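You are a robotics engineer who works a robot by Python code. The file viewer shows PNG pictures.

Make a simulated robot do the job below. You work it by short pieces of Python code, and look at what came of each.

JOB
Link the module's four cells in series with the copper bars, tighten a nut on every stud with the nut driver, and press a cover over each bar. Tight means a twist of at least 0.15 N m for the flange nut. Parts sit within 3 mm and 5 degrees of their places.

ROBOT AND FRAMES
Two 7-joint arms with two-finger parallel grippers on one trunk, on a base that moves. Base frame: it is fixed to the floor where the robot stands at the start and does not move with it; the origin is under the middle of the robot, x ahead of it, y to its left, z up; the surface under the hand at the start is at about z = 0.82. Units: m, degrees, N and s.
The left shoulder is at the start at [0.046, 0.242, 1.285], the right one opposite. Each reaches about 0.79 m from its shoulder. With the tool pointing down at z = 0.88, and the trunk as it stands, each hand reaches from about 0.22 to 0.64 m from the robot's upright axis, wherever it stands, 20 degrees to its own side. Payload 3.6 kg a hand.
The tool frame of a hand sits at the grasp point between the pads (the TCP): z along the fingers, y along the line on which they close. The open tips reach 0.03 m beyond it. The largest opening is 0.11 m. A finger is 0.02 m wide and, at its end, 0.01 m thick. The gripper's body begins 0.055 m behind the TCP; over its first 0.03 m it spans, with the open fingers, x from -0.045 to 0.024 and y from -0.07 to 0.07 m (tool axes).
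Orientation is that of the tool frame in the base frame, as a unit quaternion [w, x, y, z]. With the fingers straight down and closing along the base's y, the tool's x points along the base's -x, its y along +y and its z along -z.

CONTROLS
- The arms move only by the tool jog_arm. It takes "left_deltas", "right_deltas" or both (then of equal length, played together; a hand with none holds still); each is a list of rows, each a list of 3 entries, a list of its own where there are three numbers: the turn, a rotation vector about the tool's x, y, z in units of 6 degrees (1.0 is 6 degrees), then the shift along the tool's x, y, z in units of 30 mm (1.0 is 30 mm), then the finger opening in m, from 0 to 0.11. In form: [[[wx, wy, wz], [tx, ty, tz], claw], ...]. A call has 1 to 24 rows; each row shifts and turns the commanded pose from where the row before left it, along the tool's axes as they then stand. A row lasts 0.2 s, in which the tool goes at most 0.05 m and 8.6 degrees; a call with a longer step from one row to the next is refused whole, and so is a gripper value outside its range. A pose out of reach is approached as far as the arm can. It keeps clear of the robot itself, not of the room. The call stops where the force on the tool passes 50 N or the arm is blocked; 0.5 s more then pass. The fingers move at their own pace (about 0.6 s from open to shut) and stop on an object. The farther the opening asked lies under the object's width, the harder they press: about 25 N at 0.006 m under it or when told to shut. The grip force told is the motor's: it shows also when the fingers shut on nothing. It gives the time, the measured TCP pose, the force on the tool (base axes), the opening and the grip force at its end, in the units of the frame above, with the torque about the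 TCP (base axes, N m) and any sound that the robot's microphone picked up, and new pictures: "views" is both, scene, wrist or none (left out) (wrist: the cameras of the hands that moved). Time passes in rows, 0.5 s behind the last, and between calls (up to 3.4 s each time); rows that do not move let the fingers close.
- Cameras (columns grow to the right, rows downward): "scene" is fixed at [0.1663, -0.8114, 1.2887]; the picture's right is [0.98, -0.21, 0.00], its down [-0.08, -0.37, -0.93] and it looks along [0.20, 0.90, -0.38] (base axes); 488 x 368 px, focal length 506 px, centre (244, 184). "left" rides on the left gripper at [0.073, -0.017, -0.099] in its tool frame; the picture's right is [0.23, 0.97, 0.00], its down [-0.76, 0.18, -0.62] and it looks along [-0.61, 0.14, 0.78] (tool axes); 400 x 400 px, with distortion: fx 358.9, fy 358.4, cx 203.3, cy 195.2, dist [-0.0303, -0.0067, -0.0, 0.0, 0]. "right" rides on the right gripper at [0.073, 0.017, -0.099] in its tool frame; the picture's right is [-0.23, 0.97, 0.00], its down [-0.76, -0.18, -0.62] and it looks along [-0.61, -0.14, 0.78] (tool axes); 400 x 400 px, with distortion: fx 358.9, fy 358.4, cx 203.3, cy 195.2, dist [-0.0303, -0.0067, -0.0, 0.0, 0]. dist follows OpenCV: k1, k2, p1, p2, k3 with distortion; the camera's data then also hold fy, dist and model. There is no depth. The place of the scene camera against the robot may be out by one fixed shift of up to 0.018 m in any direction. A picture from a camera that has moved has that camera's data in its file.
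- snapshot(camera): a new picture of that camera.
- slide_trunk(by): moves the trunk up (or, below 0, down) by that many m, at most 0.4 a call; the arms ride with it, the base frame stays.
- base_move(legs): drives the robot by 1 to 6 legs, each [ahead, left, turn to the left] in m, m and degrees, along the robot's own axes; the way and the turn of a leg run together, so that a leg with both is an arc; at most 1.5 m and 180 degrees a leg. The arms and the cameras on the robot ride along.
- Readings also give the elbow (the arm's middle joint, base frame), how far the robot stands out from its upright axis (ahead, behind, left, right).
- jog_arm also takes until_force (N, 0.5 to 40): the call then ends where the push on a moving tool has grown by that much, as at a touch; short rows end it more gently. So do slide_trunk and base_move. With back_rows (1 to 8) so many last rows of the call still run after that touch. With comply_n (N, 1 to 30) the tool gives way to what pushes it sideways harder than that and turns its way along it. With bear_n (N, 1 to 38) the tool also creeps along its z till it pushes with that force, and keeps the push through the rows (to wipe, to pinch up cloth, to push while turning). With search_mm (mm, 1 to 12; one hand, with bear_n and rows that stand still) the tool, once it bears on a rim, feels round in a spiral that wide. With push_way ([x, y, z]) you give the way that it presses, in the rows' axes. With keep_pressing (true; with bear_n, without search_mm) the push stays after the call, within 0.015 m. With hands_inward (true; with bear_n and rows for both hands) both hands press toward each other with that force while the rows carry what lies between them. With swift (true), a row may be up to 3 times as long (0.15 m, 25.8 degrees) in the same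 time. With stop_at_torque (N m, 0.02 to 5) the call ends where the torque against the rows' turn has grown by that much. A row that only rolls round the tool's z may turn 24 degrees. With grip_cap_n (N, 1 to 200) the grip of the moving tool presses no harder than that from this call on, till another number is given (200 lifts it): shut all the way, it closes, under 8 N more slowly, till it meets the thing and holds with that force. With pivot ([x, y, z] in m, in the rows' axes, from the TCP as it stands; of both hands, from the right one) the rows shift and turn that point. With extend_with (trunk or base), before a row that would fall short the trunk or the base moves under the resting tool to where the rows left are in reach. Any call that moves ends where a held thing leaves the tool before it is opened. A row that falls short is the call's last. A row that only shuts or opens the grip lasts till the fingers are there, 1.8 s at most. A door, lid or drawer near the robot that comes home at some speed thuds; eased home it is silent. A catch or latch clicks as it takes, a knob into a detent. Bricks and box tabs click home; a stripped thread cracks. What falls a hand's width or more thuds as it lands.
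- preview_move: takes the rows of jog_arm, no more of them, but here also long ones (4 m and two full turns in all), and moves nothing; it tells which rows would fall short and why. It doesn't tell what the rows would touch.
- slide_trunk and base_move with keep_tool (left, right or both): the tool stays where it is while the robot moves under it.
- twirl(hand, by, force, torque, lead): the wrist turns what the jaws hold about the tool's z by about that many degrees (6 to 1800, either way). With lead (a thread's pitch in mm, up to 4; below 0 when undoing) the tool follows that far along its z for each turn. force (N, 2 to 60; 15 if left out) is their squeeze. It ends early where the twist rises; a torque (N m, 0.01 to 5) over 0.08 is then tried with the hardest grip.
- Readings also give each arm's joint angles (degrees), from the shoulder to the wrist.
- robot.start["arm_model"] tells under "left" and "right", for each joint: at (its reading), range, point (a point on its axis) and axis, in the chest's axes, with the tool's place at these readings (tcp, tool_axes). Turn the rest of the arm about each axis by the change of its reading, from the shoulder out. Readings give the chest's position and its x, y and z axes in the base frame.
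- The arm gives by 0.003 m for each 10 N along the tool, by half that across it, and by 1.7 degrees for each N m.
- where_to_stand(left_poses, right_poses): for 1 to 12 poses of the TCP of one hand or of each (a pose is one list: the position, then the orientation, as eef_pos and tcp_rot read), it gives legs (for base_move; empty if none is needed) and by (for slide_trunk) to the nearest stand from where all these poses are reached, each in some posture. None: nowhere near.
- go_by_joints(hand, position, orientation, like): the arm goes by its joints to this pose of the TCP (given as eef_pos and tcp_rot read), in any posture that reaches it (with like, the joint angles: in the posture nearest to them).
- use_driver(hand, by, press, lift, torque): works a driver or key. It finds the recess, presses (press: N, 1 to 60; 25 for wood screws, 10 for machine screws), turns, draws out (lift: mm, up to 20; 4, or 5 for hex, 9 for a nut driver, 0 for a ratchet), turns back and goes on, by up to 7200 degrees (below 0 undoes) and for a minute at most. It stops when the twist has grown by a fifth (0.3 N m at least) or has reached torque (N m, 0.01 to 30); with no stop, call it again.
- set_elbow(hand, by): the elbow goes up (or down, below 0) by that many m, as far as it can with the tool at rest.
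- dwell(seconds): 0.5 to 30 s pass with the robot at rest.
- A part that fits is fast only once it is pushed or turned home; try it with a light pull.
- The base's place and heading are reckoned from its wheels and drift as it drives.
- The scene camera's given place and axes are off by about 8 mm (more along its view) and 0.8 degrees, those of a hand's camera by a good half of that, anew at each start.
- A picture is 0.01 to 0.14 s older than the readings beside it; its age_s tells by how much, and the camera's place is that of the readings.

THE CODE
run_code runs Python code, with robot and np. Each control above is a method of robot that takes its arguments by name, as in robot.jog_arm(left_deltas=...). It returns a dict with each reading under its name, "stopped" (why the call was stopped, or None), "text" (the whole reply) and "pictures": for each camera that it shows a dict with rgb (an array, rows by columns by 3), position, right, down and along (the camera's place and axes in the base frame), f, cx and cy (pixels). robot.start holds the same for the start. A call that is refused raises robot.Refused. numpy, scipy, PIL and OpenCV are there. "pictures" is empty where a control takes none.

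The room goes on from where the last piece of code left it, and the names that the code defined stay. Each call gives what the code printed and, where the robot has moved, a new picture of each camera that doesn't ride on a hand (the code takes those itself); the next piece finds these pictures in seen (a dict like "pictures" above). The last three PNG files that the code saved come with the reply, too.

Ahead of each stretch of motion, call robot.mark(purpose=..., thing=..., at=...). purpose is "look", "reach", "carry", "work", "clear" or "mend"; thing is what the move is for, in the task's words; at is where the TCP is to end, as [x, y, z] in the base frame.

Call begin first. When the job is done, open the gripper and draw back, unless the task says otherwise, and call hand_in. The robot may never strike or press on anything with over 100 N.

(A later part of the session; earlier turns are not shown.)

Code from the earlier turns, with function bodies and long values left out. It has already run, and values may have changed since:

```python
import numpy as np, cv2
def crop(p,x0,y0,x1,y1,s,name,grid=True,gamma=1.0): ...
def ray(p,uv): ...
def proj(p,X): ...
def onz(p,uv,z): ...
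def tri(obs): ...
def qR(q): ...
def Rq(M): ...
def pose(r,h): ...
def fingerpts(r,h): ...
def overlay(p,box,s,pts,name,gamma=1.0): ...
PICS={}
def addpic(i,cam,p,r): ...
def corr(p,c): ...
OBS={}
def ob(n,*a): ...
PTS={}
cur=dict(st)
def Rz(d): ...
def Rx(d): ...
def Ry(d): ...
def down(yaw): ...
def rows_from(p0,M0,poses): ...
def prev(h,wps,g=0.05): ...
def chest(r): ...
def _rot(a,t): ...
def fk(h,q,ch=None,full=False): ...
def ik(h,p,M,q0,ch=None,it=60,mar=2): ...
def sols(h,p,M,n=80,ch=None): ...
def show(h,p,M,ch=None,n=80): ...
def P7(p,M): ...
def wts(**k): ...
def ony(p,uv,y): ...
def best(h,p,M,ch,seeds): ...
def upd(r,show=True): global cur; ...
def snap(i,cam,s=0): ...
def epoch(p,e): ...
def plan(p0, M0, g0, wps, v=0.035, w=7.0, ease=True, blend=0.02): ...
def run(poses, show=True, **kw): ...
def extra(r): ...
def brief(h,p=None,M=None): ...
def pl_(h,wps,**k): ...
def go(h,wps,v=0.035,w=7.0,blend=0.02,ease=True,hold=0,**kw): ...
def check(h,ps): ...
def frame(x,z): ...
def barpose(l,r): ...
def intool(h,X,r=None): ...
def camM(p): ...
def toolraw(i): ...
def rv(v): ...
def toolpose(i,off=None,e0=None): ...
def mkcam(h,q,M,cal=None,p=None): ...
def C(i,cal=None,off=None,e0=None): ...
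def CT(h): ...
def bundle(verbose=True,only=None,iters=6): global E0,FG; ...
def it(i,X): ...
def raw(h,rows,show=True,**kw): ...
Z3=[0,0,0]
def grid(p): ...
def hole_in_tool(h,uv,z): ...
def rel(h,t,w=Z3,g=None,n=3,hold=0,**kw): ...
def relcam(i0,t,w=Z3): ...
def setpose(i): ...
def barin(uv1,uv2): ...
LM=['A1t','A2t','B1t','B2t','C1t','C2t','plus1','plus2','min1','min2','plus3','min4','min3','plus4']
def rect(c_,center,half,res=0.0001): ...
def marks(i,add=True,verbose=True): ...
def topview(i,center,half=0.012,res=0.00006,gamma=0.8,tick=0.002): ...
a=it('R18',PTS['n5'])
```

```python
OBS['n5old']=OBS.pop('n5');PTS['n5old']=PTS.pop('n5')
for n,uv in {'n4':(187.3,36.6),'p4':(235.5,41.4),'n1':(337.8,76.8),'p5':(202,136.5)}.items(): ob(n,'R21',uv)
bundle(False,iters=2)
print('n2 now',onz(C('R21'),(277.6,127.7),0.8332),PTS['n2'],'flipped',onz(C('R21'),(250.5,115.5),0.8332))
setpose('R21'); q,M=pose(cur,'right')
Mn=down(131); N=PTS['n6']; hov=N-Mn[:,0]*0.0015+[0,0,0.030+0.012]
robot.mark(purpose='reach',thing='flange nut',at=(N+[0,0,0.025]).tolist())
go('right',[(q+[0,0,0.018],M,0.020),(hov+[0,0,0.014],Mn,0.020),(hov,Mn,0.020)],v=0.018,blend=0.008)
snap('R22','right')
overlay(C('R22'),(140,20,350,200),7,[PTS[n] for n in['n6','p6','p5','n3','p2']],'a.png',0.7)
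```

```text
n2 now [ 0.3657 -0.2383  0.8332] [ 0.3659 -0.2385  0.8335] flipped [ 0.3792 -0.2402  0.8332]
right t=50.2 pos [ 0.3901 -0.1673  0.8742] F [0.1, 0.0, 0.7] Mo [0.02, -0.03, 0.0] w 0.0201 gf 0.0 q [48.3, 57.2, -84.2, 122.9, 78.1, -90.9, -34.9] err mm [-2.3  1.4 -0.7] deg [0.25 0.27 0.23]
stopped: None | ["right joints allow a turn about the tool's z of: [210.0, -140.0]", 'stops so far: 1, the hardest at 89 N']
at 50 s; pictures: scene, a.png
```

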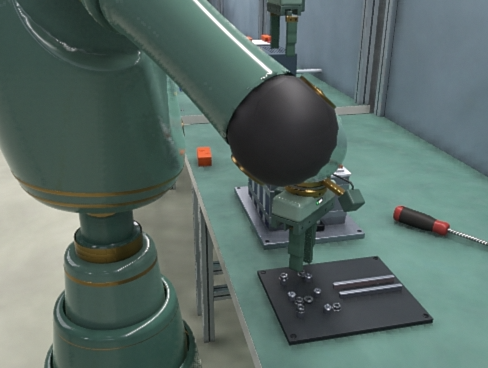

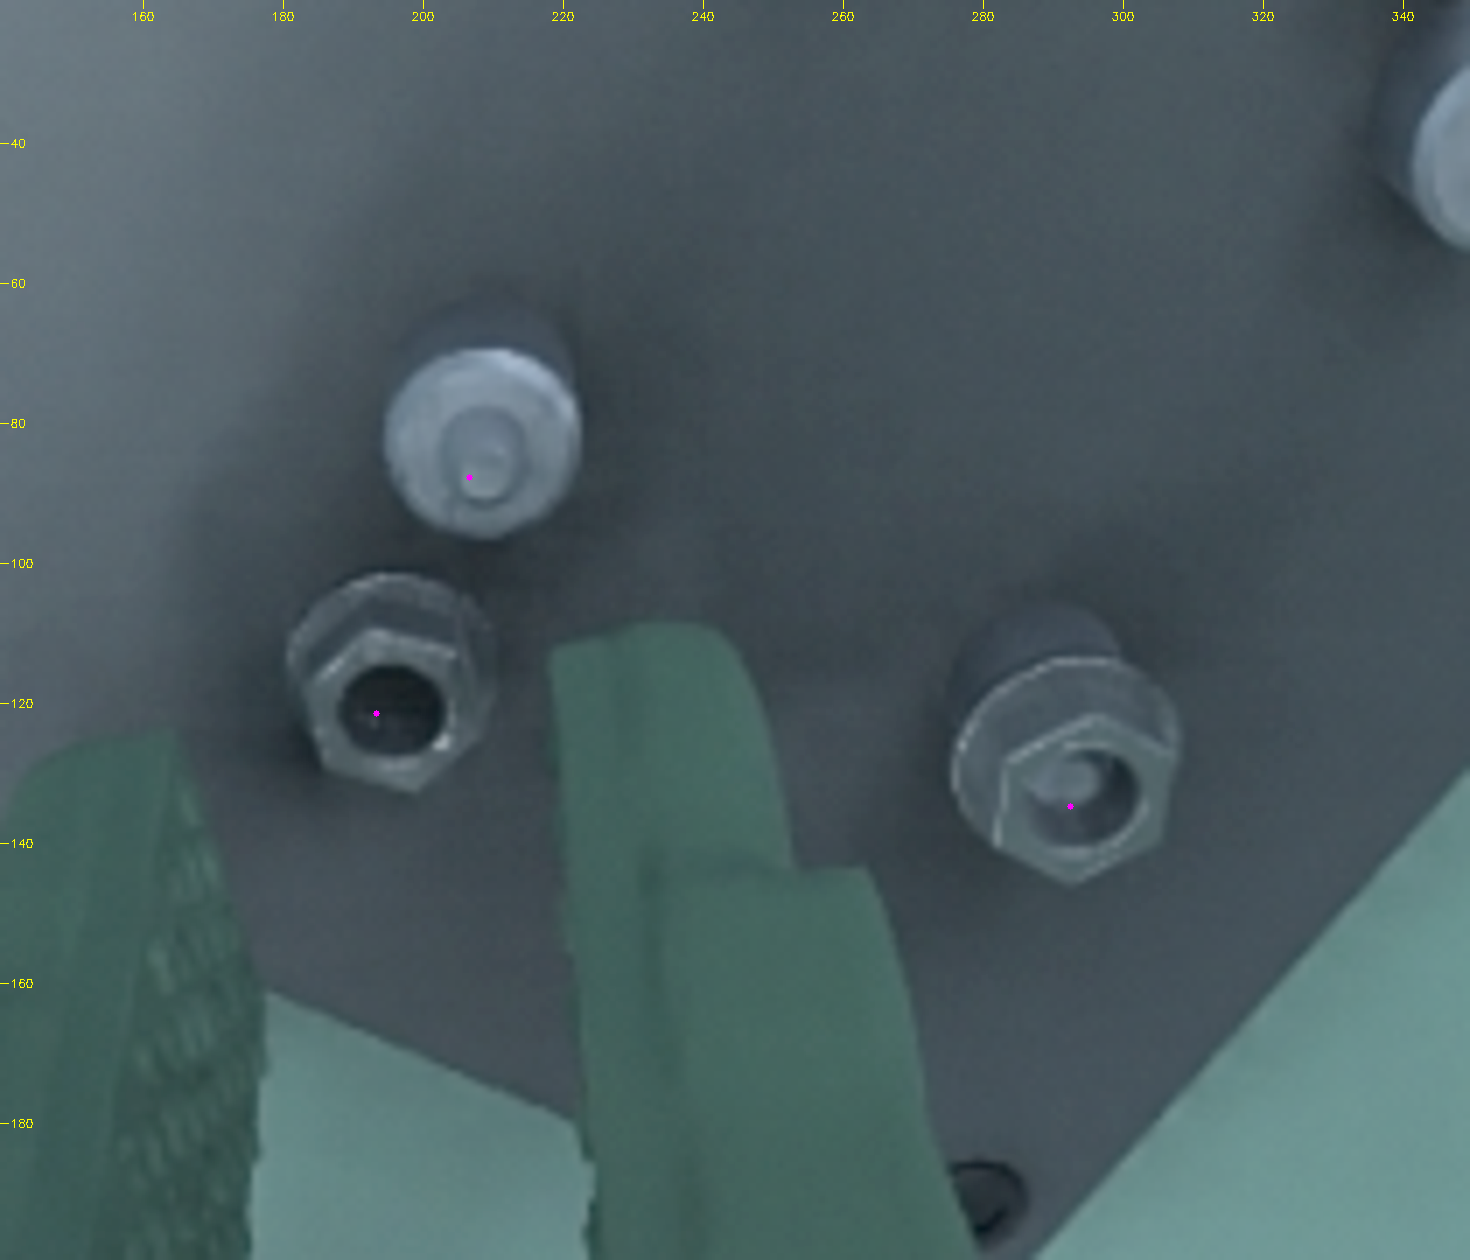

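```python
for n,uv in {'n6':(195.7,121.2),'p6':(208.7,87.5),'n3':(294.2,133.7)}.items(): ob(n,'R22',uv)
bundle(False,iters=2); a=it('R22',PTS['n6']); print(a,it('R22',PTS['p6']))
d=a-[0.0015,0,0]
raw('right',[(Z3,[d[0]*.6,d[1]*.6,0.004],0.020),(Z3,[d[0]*.4,d[1]*.4,0.004],0.020),(Z3,[0,0,0.004],0.020)]+[(Z3,[0,0,0.0012],0.020)]*8,until_force=3)
snap('R23','right')
overlay(C('R23'),(140,60,350,220),7,[PTS[n] for n in['n6','p6','p5','n3','p2']],'a.png',0.7)
```

```text
[ 0.0027 -0.      0.0408] [0.0193 0.0094 0.0331]
right t=52.3 pos [ 0.3923 -0.1678  0.8584] F [-0.1, -0.3, 1.5] Mo [-0.03, 0.02, 0.02] w 0.0202 gf 0.1 q [46.7, 56.1, -84.5, 120.1, 75.7, -88.7, -36.6]
stopped: stopped in row 8 (right hand): the force on the tool changed by as much as was asked; the commanded pose now lies on the row's line, as far along as the tool got | ["right joints allow a turn about the tool's z of: [210.0, -140.0]", 'stops so far: 1, the hardest at 89 N', "stopped in row 8 (right hand): the force on the tool changed by as much as was asked; the commanded pose now lies on the row's line, as far along as the tool got"]
at 52 s; pictures: scene, a.png
```

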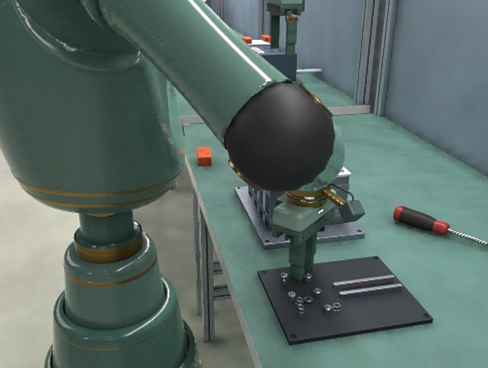

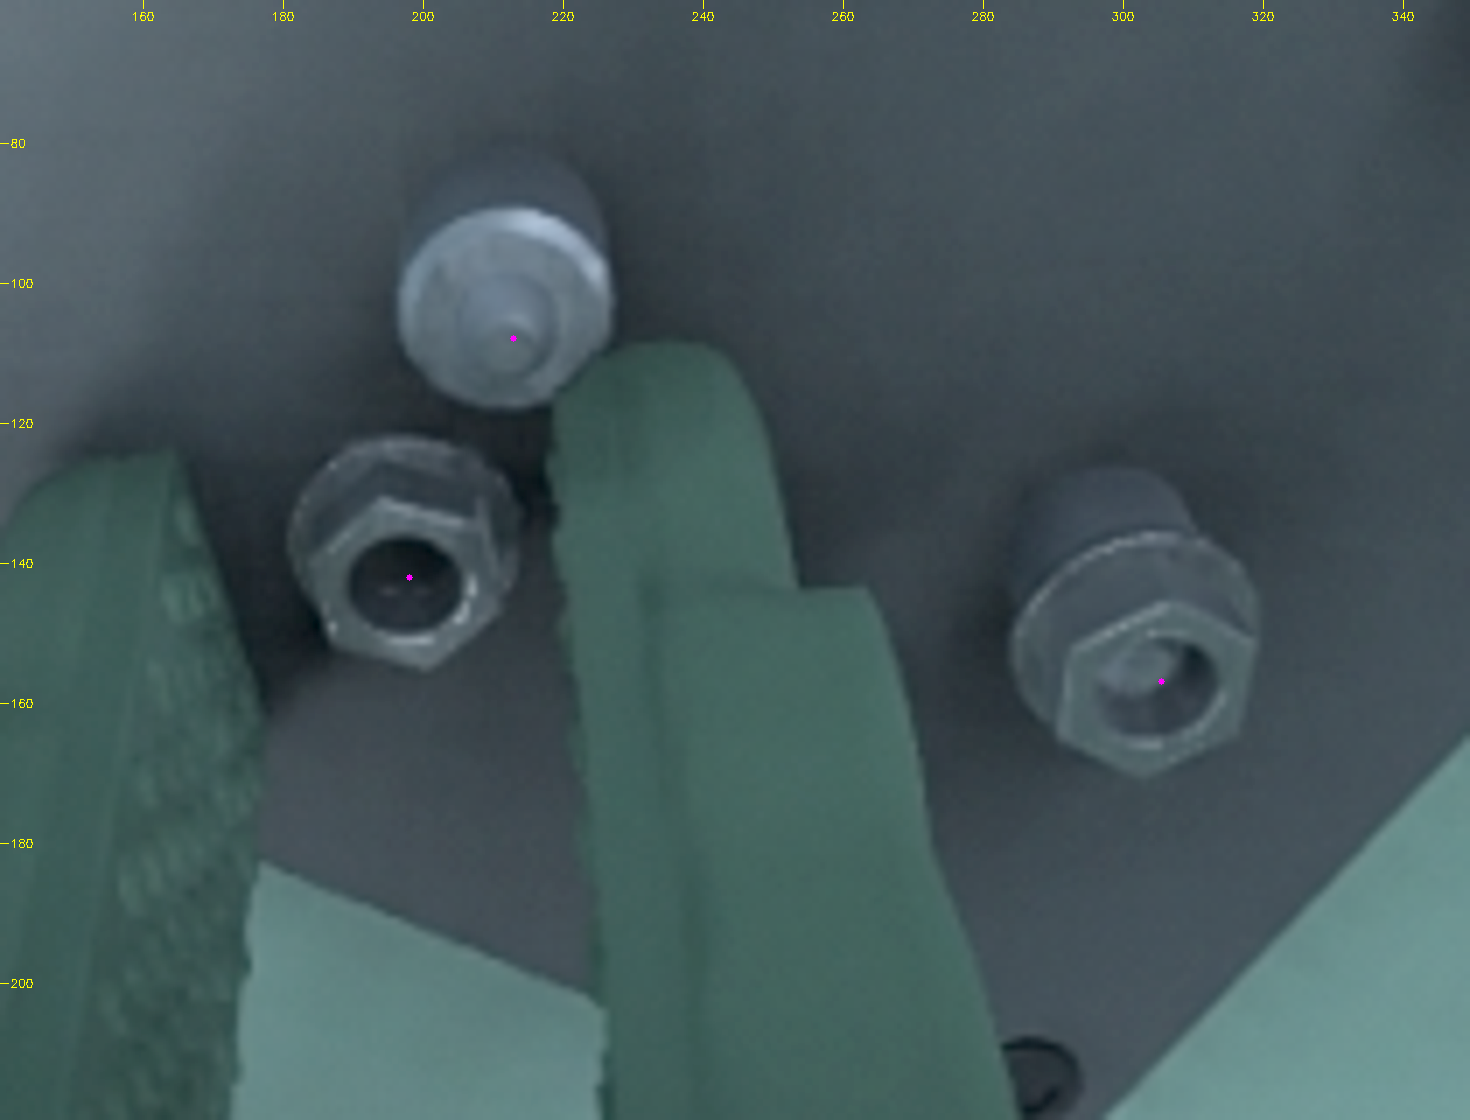

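```python
for n,uv in {'n6':(197.8,143.2),'p6':(213,108),'n3':(304.8,157.8)}.items(): ob(n,'R23',uv)
bundle(False,iters=2); a=it('R23',PTS['n6']); print(a,toolpose('R23')[0],PTS['ts_fl'])
raw('right',[(Z3,[0,0,-0.0013],0.020),(Z3,Z3,0.0165)],show=False)
raw('right',[(Z3,Z3,0.0)]*2,grip_cap_n=6)
snap('R24','right')
overlay(C('R24'),(140,60,350,220),7,[PTS[n] for n in['n6','p6','p5','n3','p2']],'a.png',0.7)
```

```text
[0.0011 0.0008 0.0249] [ 0.3932 -0.1687  0.8581] [ 0.5295 -0.1514  0.8277]
right t=54.3 pos [ 0.3926 -0.1687  0.8594] F [-0.5, -0.5, 0.2] Mo [0.0, 0.01, 0.02] w 0.0092 gf 12.5 q [46.9, 56.3, -84.5, 120.6, 75.7, -89.0, -36.1]
stopped: None | ["right joints allow a turn about the tool's z of: [210.0, -140.0]", 'stops so far: 1, the hardest at 89 N']
at 54 s; pictures: scene, a.png
```

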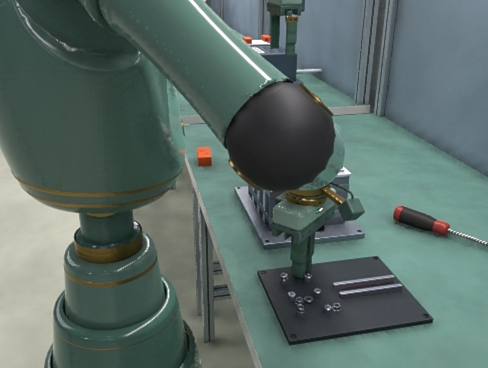

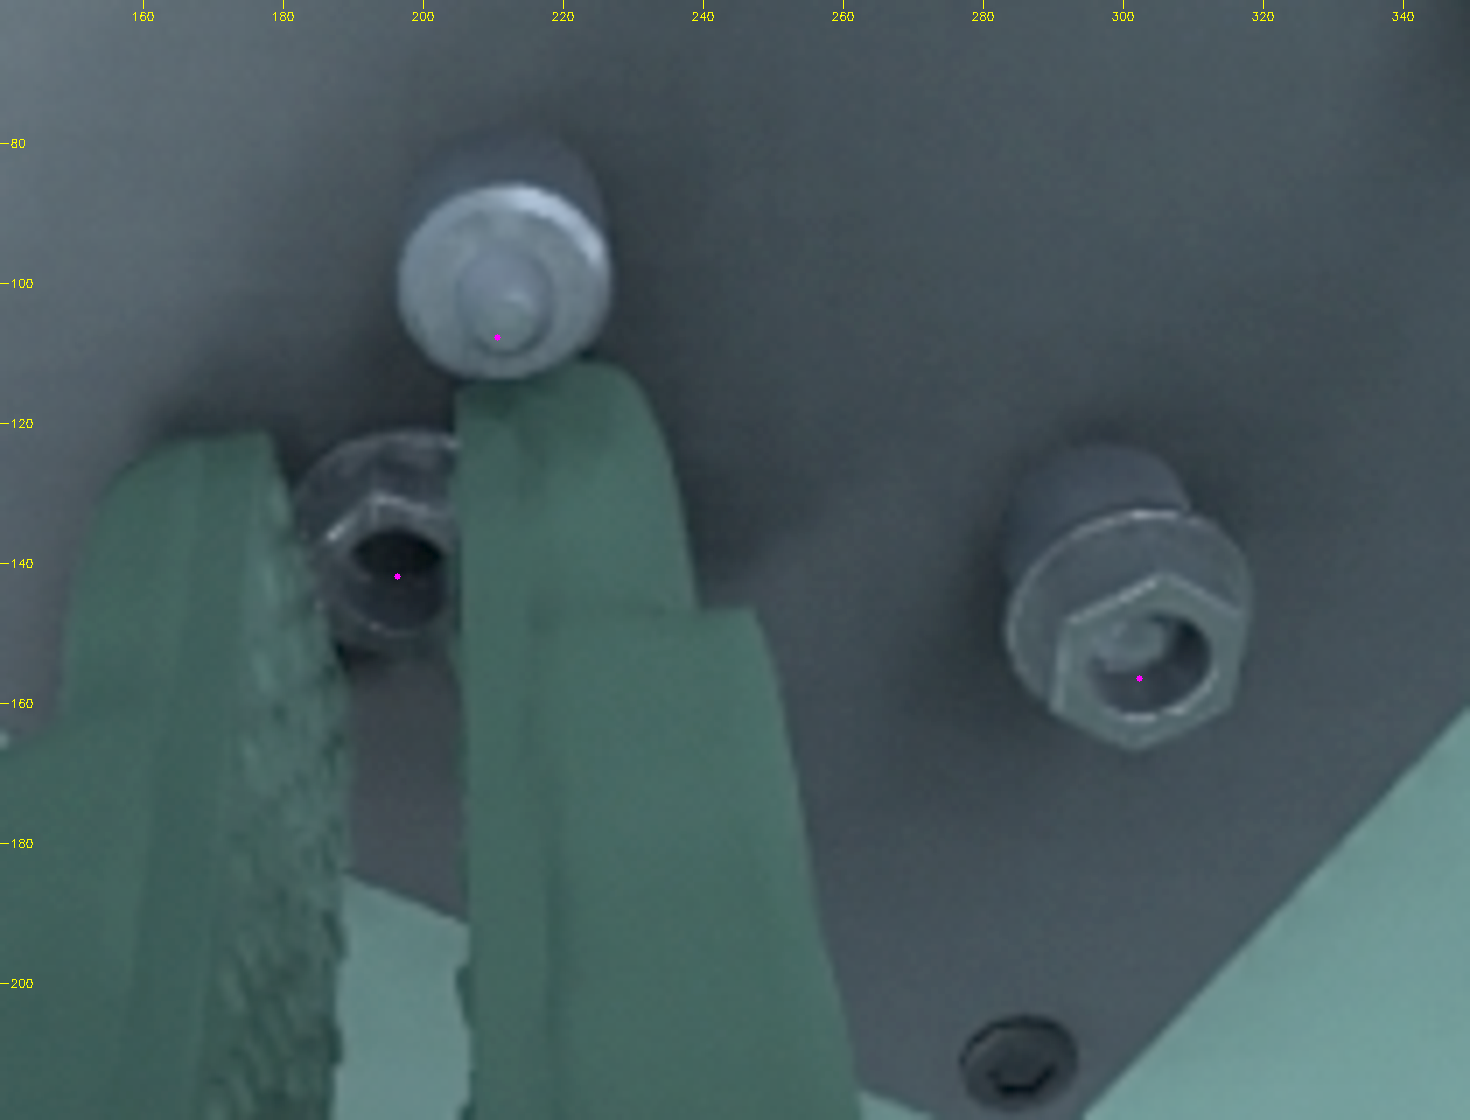

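```python
for n,uv in {'p6':(212.3,104.5),'n3':(303.7,154)}.items(): ob(n,'R24',uv)
bundle(False,iters=2)
print(hole_in_tool('right',(196.3,142),0.0262),it('R24',PTS['n6']))
setpose('R24'); q,M=pose(cur,'right')
NT=np.array([0.0007,0.0,0.0262])
Mt=down(270); tgt=PTS['A1t']-Mt@(NT+[0,0,0.006+0.008])
wps=[(q+[0,0,0.025],M,0),((0.395,-0.135,1.0),down(185),0),((0.398,-0.03,1.025),down(235),0),(tgt+[0,0,0.02],Mt,0),(tgt,Mt,0)]
ps=pl_('right',wps,v=0.035,w=8,blend=0.02); check('right',ps+plan(tgt,Mt,0,[(tgt,down(150),0),(tgt,down(30),0),(tgt,down(-30),0)],w=20))
robot.mark(purpose='carry',thing='flange nut',at=(tgt-[0,0,0.009]).tolist())
run({'right':ps})
snap('R25','right');marks('R25');bundle(False,iters=2)
overlay(C('R25'),(60,0,400,260),5,[PTS[n] for n in LM],'a.png',0.8)
print(it('R25',PTS['A1t']))
```

```text
[0.0009 0.0001 0.0262] [0.0015 0.0007 0.0269]
right 19 every row is in reach
right t=59.1 pos [0.3963 0.0294 0.9926] F [-0.2, -0.3, 0.8] Mo [0.0, -0.01, 0.02] w 0.0093 gf 12.3 q [64.4, 21.5, -82.2, 121.5, 108.3, -125.1, -130.4] err mm [-2.4 -0.5  0.6] deg [0.41 0.08 0.  ]
stopped: None | ["right joints allow a turn about the tool's z of: [310.0, -60.0]", 'stops so far: 1, the hardest at 89 N']
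R25 {'plus2': [376.6, 66.8], 'min1': [371.1, 146.3], 'min2': [251.9, 93.0]}
[0.0018 0.0012 0.0411]
at 59 s; pictures: scene, a.png
```

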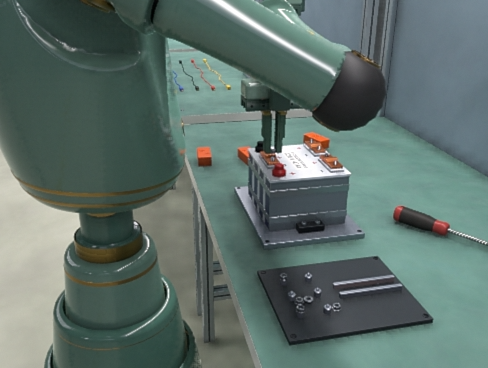

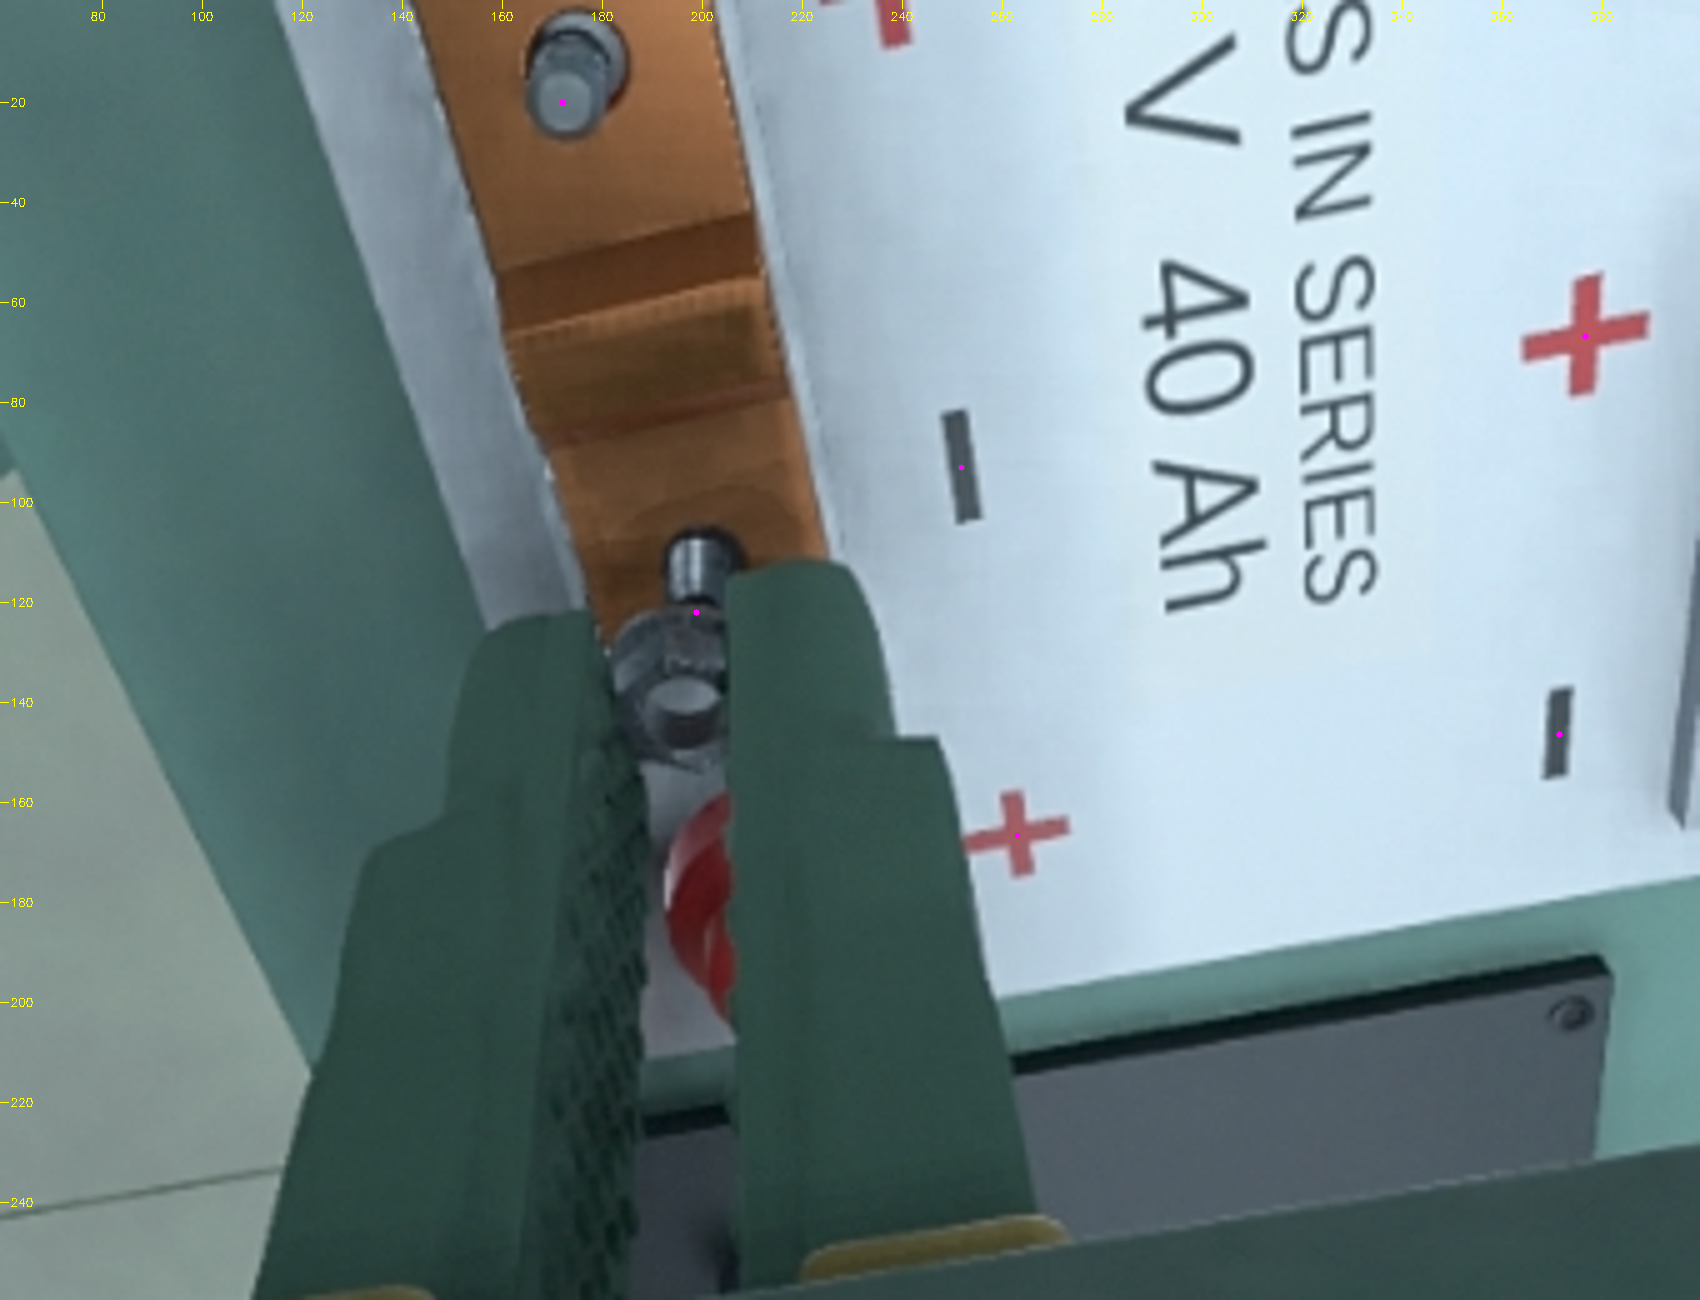

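```python
ob('A2t','R25',(172.4,20.3));ob('plus1','R25',(263,166.5));ob('ts_fl','R25',(373.5,202.7))
bundle(only=['A1','B1','ts_fl'],iters=3)
NT=hole_in_tool('right',(196.4,142),0.0265); s=it('R25',PTS['A1t']); print(NT,s)
d=s-NT-[0,0,0.006+0.002]
rel('right',d,n=3)
snap('R26','right');marks('R26');bundle(False,iters=2)
overlay(C('R26'),(140,0,300,200),6,[PTS[n] for n in LM],'a.png',0.7)
print(it('R26',PTS['A1t'])-NT)
```

```text
scene [-16.0463   8.6582   2.8546] [-1.5015  0.6839 -0.1036] sd [1.4 1.2 1.3]
left [-0.3042 -5.3059 -0.0448] [-0.2235 -0.2781 -0.556 ] sd [0.5 0.5 0.6]
right [1.4853 0.5592 0.0623] [-0.2866  0.4182 -0.034 ] sd [0.3 0.4 0.5]
FG [0.0097 0.03   0.0009] E0 [ 0.0018 -0.001   0.0006] cost 58.4 finger res 1.3
big: []
off {'R19': [0.4, -0.2, -0.2], 'R22': [0.6, 0.3, 0.1], 'R23': [0.1, -0.4, -0.2], 'R24': [0.1, 0.9, 0.3]}
ts_fl [ 0.5293 -0.1513  0.8273] [0.3 0.4 0.8]
B1p [ 0.5051 -0.011   0.9396] [0.2 0.2 0.6]
B1t [ 0.5051 -0.011   0.9513] [0.2 0.2 0.6]
A1p [0.3988 0.0309 0.9395] [0.2 0.2 0.6]
A1t [0.3988 0.0309 0.9513] [0.2 0.2 0.6]
[0.0006 0.     0.0265] [0.0017 0.0013 0.0412]
right t=60.0 pos [0.3992 0.0307 0.9872] F [0.0, -0.9, -0.2] Mo [0.0, 0.01, 0.03] w 0.0093 gf 12.4 q [63.3, 21.3, -82.2, 120.6, 106.8, -124.8, -131.4]
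stopped: None | ["right joints allow a turn about the tool's z of: [310.0, -50.0]", 'stops so far: 1, the hardest at 89 N']
R26 {'plus2': [379.0, 75.5], 'min1': [373.1, 155.8], 'min2': [250.6, 102.0]}
[-0.0001 -0.0002  0.0082]
at 60 s; pictures: scene, a.png
```

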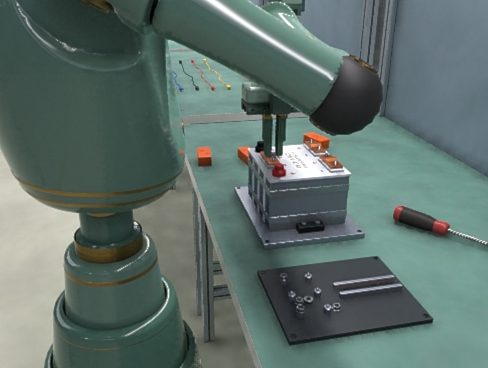

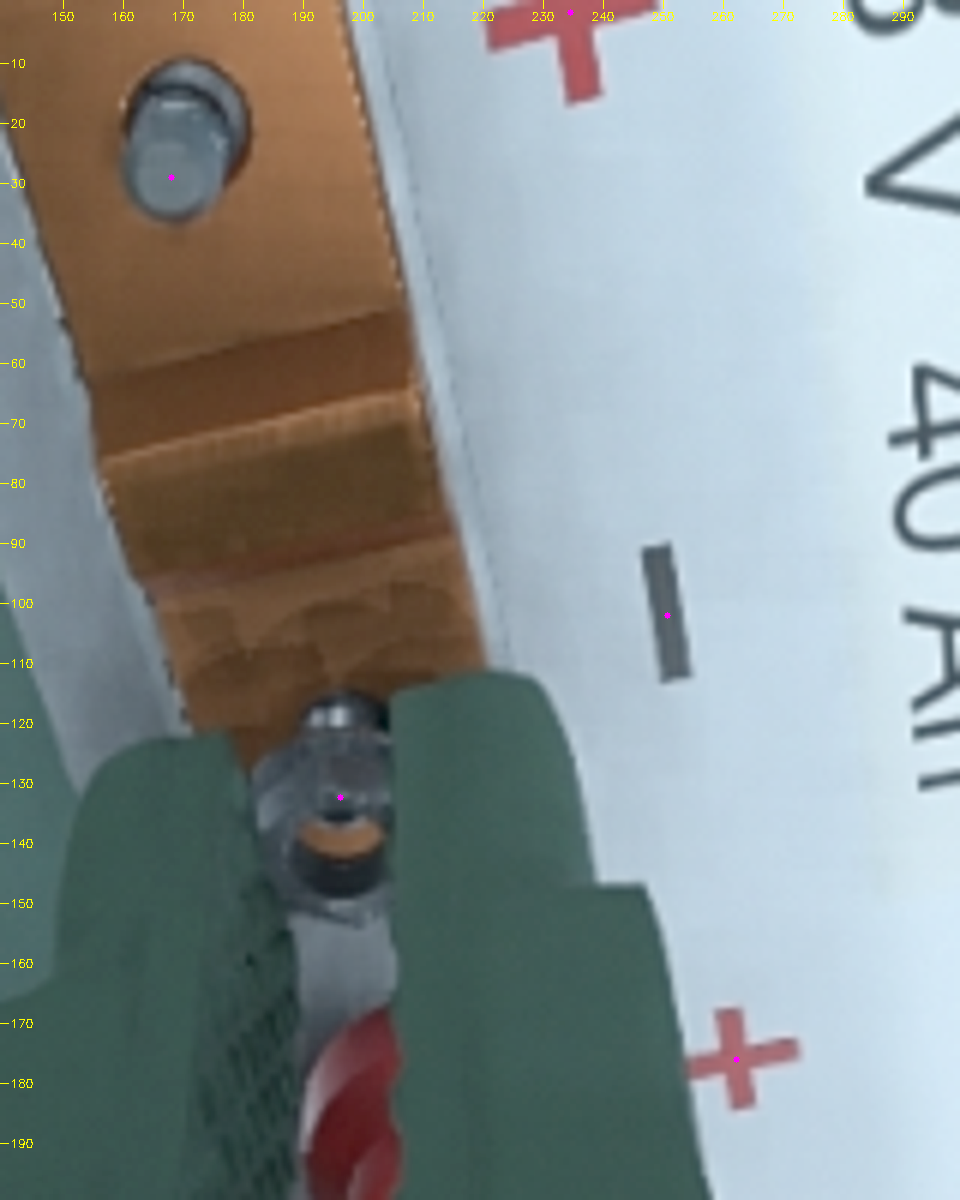

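```python
raw('right',[(Z3,[0,0,0.0011],0)]*8,until_force=3)
snap('R27','right');marks('R27');bundle(False,iters=2)
overlay(C('R27'),(140,60,300,200),7,[PTS[n] for n in LM],'a.png',0.7)
print(it('R27',PTS['A1t'])-NT,toolpose('R27')[0])
```

```text
right t=61.8 pos [0.398  0.0302 0.9805] F [-0.5, 0.1, 1.3] Mo [0.0, 0.02, -0.03] w 0.0093 gf 12.9 q [62.6, 21.4, -82.2, 120.3, 105.8, -124.5, -132.1]
stopped: stopped in row 6 (right hand): the force on the tool changed by as much as was asked; the commanded pose now lies on the row's line, as far along as the tool got | ["right joints allow a turn about the tool's z of: [310.0, -40.0]", 'stops so far: 1, the hardest at 89 N', "stopped in row 6 (right hand): the force on the tool changed by as much as was asked; the commanded pose now lies on the row's line, as far along as the tool got"]
R27 {'plus2': [383.4, 79.0], 'min1': [376.7, 160.4], 'min2': [252.0, 105.9]}
[ 0.0001 -0.      0.0036] [0.3989 0.0299 0.9814]
at 62 s; pictures: scene, a.png
```

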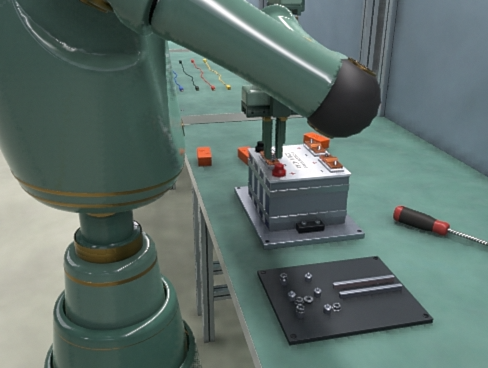

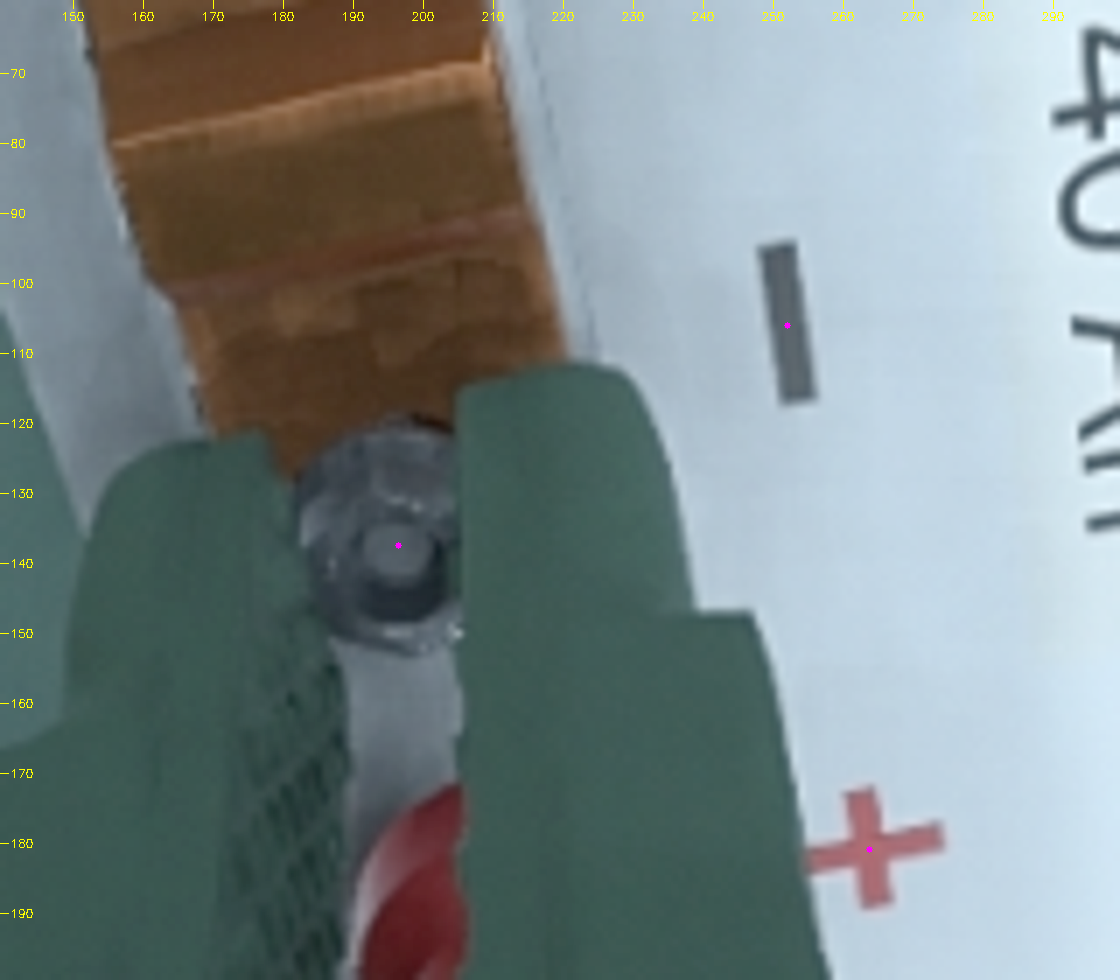

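```python
robot.mark(purpose='work',thing='flange nut',at=(toolpose('R27')[0]-[0,0,0.001]).tolist())
ang=[10,20]+[22.5]*11+[15,7.5]; print(sum(ang))
try:
    raw('right',[([0,0,a],Z3,0) for a in ang],bear_n=3,pivot=[float(NT[0]),0.0,0.03],stop_at_torque=0.12)
except robot.Refused as e: print('refused',e)
snap('R28','right');marks('R28');bundle(False,iters=2)
overlay(C('R28'),(140,60,300,200),7,[PTS[n] for n in LM],'a.png',0.7)
print(it('R28',PTS['A1t'])-NT,toolpose('R28')[0])
```

```text
300.0
right t=65.2 pos [0.3989 0.0313 0.9805] F [1.3, 2.3, 1.8] Mo [0.01, -0.07, 0.01] w 0.0093 gf 12.8 q [90.6, 18.4, -109.9, 120.2, 101.3, -87.3, 160.1]
stopped: None | ["right joints allow a turn about the tool's z of: [10.0, -340.0]", 'stops so far: 1, the hardest at 89 N']
R28 {'plus2': [297.6, 216.6], 'plus3': [306.9, 96.6], 'min3': [367.3, 174.1]}
[0.0001 0.0001 0.0023] [0.3994 0.0302 0.9803]
at 65 s; pictures: scene, a.png
```

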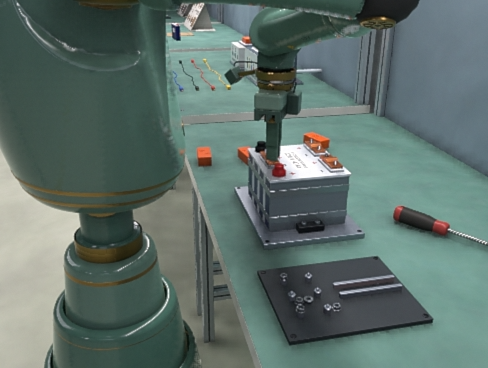

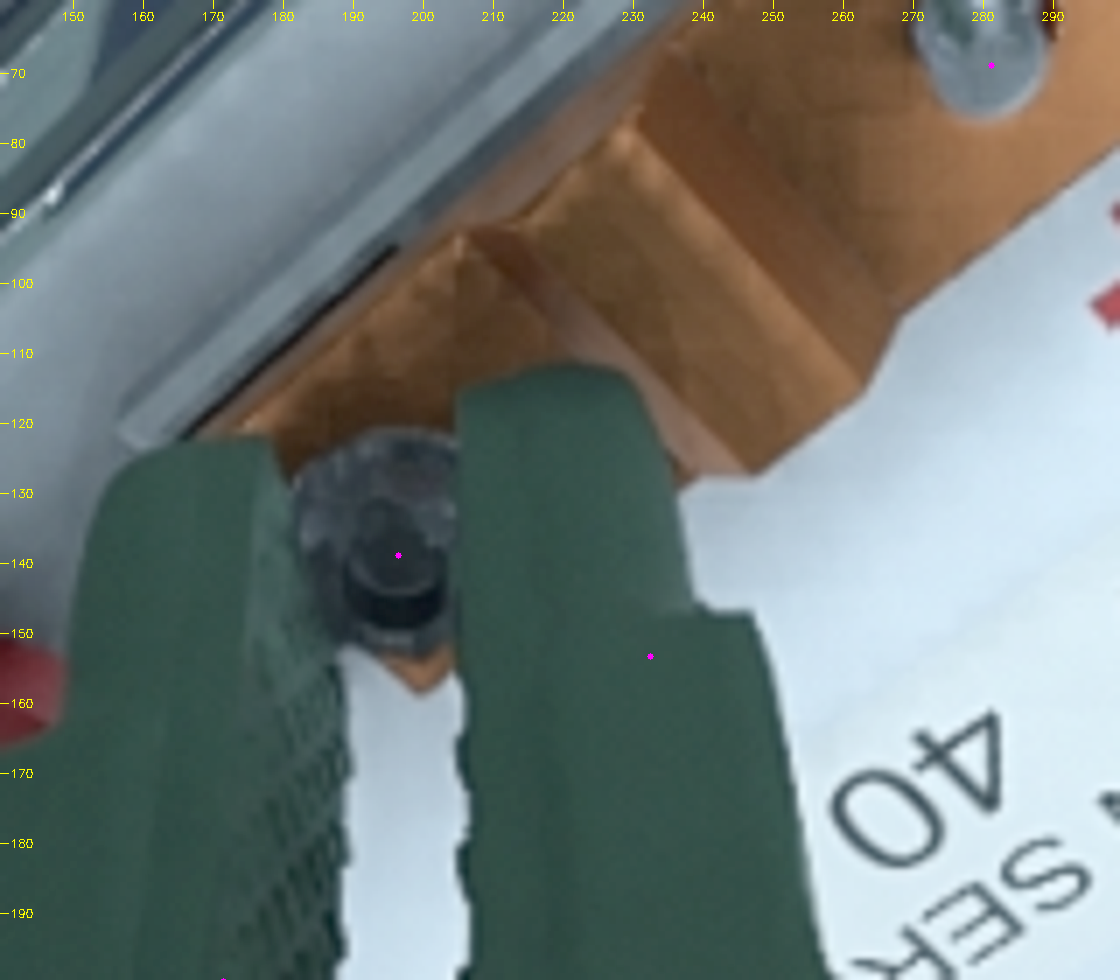

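```python
raw('right',[(Z3,[0,0,-0.0007],0)]*4+[(Z3,Z3,0)]*2,until_force=5)
snap('R29','right');marks('R29');bundle(False,iters=2)
overlay(C('R29'),(140,60,300,200),7,[PTS[n] for n in LM],'a.png',0.7)
print(it('R29',PTS['A1t'])-NT,toolpose('R29')[0])
```

```text
right t=67.0 pos [0.3988 0.0314 0.9805] F [2.1, -0.7, -2.3] Mo [-0.08, -0.05, 0.0] w 0.0092 gf 12.3 q [90.6, 18.3, -109.9, 120.2, 101.4, -87.4, 160.2]
stopped: stopped in row 6 (right hand): the force on the tool changed by as much as was asked; the commanded pose now lies on the row's line, as far along as the tool got | ["right joints allow a turn about the tool's z of: [10.0, -340.0]", 'stops so far: 1, the hardest at 89 N', "stopped in row 6 (right hand): the force on the tool changed by as much as was asked; the commanded pose now lies on the row's line, as far along as the tool got"]
R29 {'plus2': [297.7, 216.4], 'plus3': [306.8, 96.4], 'min3': [367.4, 173.8]}
[0.0002 0.0001 0.0024] [0.3994 0.0301 0.9804]
at 67 s; pictures: scene, a.png
```

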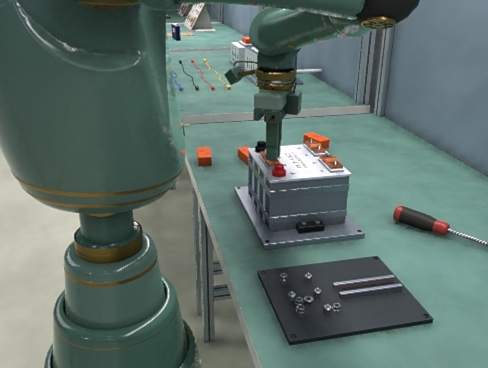

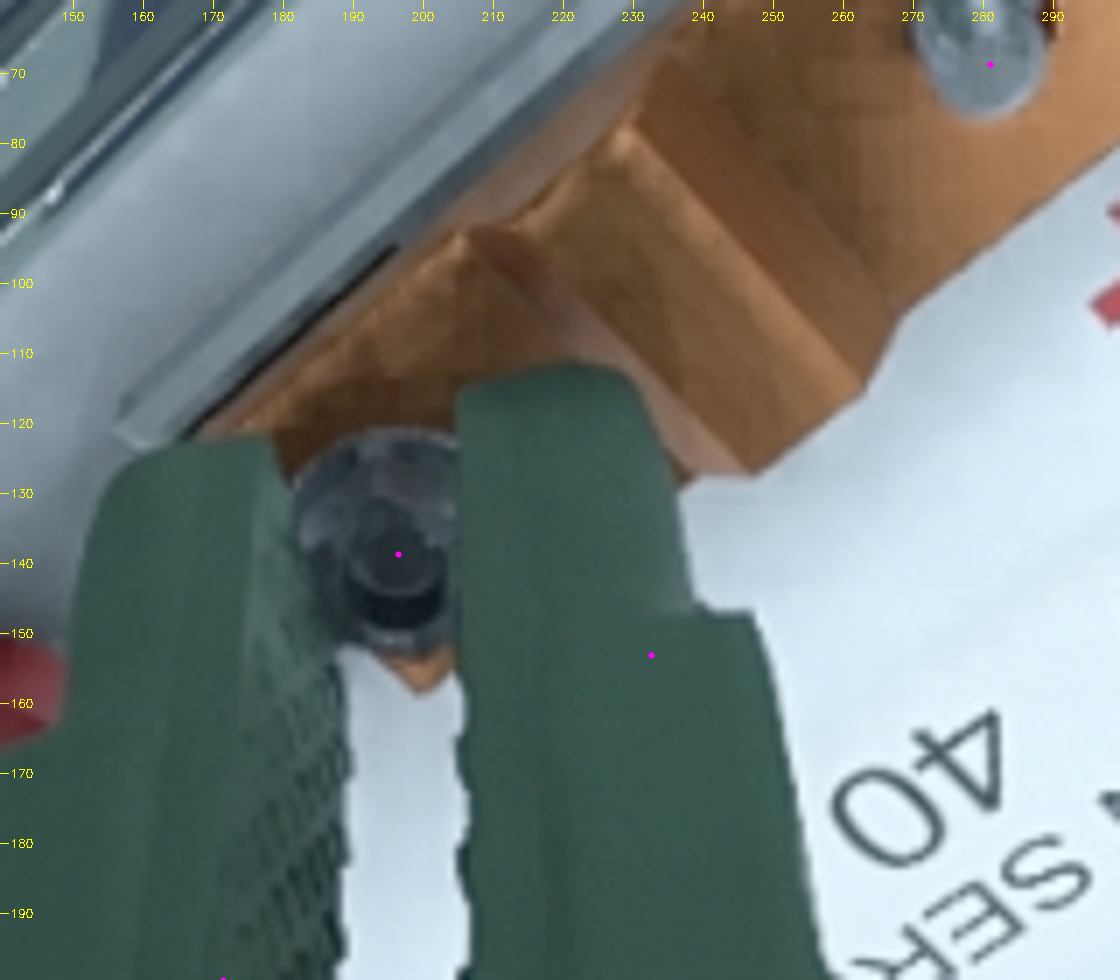

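```python
def hexang(i,verts,z):
    c_=C(i); X=np.array([onz(c_,v,z) for v in verts]); m=X.mean(0); a=np.arctan2(X[:,1]-m[1],X[:,0]-m[0])
    return m,(np.degrees(np.angle(np.exp(6j*a).mean()))/6)%60,np.linalg.norm(X-m,axis=1)*1000
print('n4',hexang('R18',[(172,21),(187,20.5),(195.5,33.5),(189.5,46),(174.5,46.8),(166.5,34.5)],0.8333))
print('n2',hexang('R19',[(274,118.5),(286.5,121.8),(288.5,133.5),(278.5,142),(266,139),(263.8,128)],0.8333))
print('n1',hexang('R18',[(324.5,57.7),(338,63.5),(337.3,77),(324.7,86.5),(311.7,81.5),(311.7,68.3)],0.8433))
print('n3',hexang('R23',[(306.7,145),(319,151.5),(316.3,164.5),(302.5,170.5),(290.5,164.5),(292.5,152)],0.8433))
def release(i,w=0.020,up=0.04,thing='flange nut'):
    h=PICS[i][0]; setpose(i); q,M=pose(cur,h)
    robot.mark(purpose='clear',thing=thing,at=(q+[0,0,up]).tolist())
    run({h:[(q,M,w)]*2+plan(q,M,w,[(q+[0,0,up],M,w)],v=0.018)},False)
release('R29'); snap('R30','right');marks('R30')
Mn=down(23); N=PTS['n4']; hov=N-Mn[:,0]*0.001+[0,0,0.030+0.012]
robot.mark(purpose='reach',thing='flange nut',at=(N+[0,0,0.026]).tolist())
go('right',[((0.405,-0.10,1.015),down(0),0.020),(hov+[0,0,0.05],Mn,0.020),(hov,Mn,0.020)],v=0.035,blend=0.03)
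snap('R31','right')
overlay(C('R31'),(120,0,330,200),7,[PTS[n] for n in['n4','p4','p5','n1','p2','n2']],'a.png',0.7)
overlay(C('R30'),(120,0,330,200),5,[PTS[n] for n in LM],'b.png',0.7)
```

```text
n4 (array([ 0.4136, -0.263 ,  0.8333]), np.float64(20.183848953034047), array([5.6684, 5.4624, 5.6826, 5.6194, 5.5667, 5.5752]))
n2 (array([ 0.3657, -0.2384,  0.8333]), np.float64(3.992491363525343), array([5.9438, 5.6679, 5.6829, 5.8831, 5.6942, 5.6104]))
n1 (array([ 0.3571, -0.2686,  0.8433]), np.float64(58.65348053192016), array([5.8443, 5.6751, 5.6281, 5.7339, 5.6661, 5.6026]))
n3 (array([ 0.3573, -0.1886,  0.8433]), np.float64(59.508879473832), array([5.7921, 5.7366, 5.8358, 5.7178, 5.7002, 5.7348]))
R30 {'plus2': [284.1, 175.6], 'plus3': [288.6, 66.5], 'min3': [342.6, 136.0]}
right t=71.6 pos [ 0.413  -0.2652  0.8761] F [0.1, 0.1, 0.0] Mo [-0.04, -0.01, -0.01] w 0.0195 gf 0.0 q [72.5, 68.7, -110.3, 116.5, 80.3, -69.1, 53.6] err mm [-1.5 -2.3  0.4] deg [ 0.02 -0.11 -0.04]
stopped: None | ["right joints allow a turn about the tool's z of: [120.0, -220.0]", 'stops so far: 1, the hardest at 89 N']
at 72 s; pictures: scene, a.png, b.png
```

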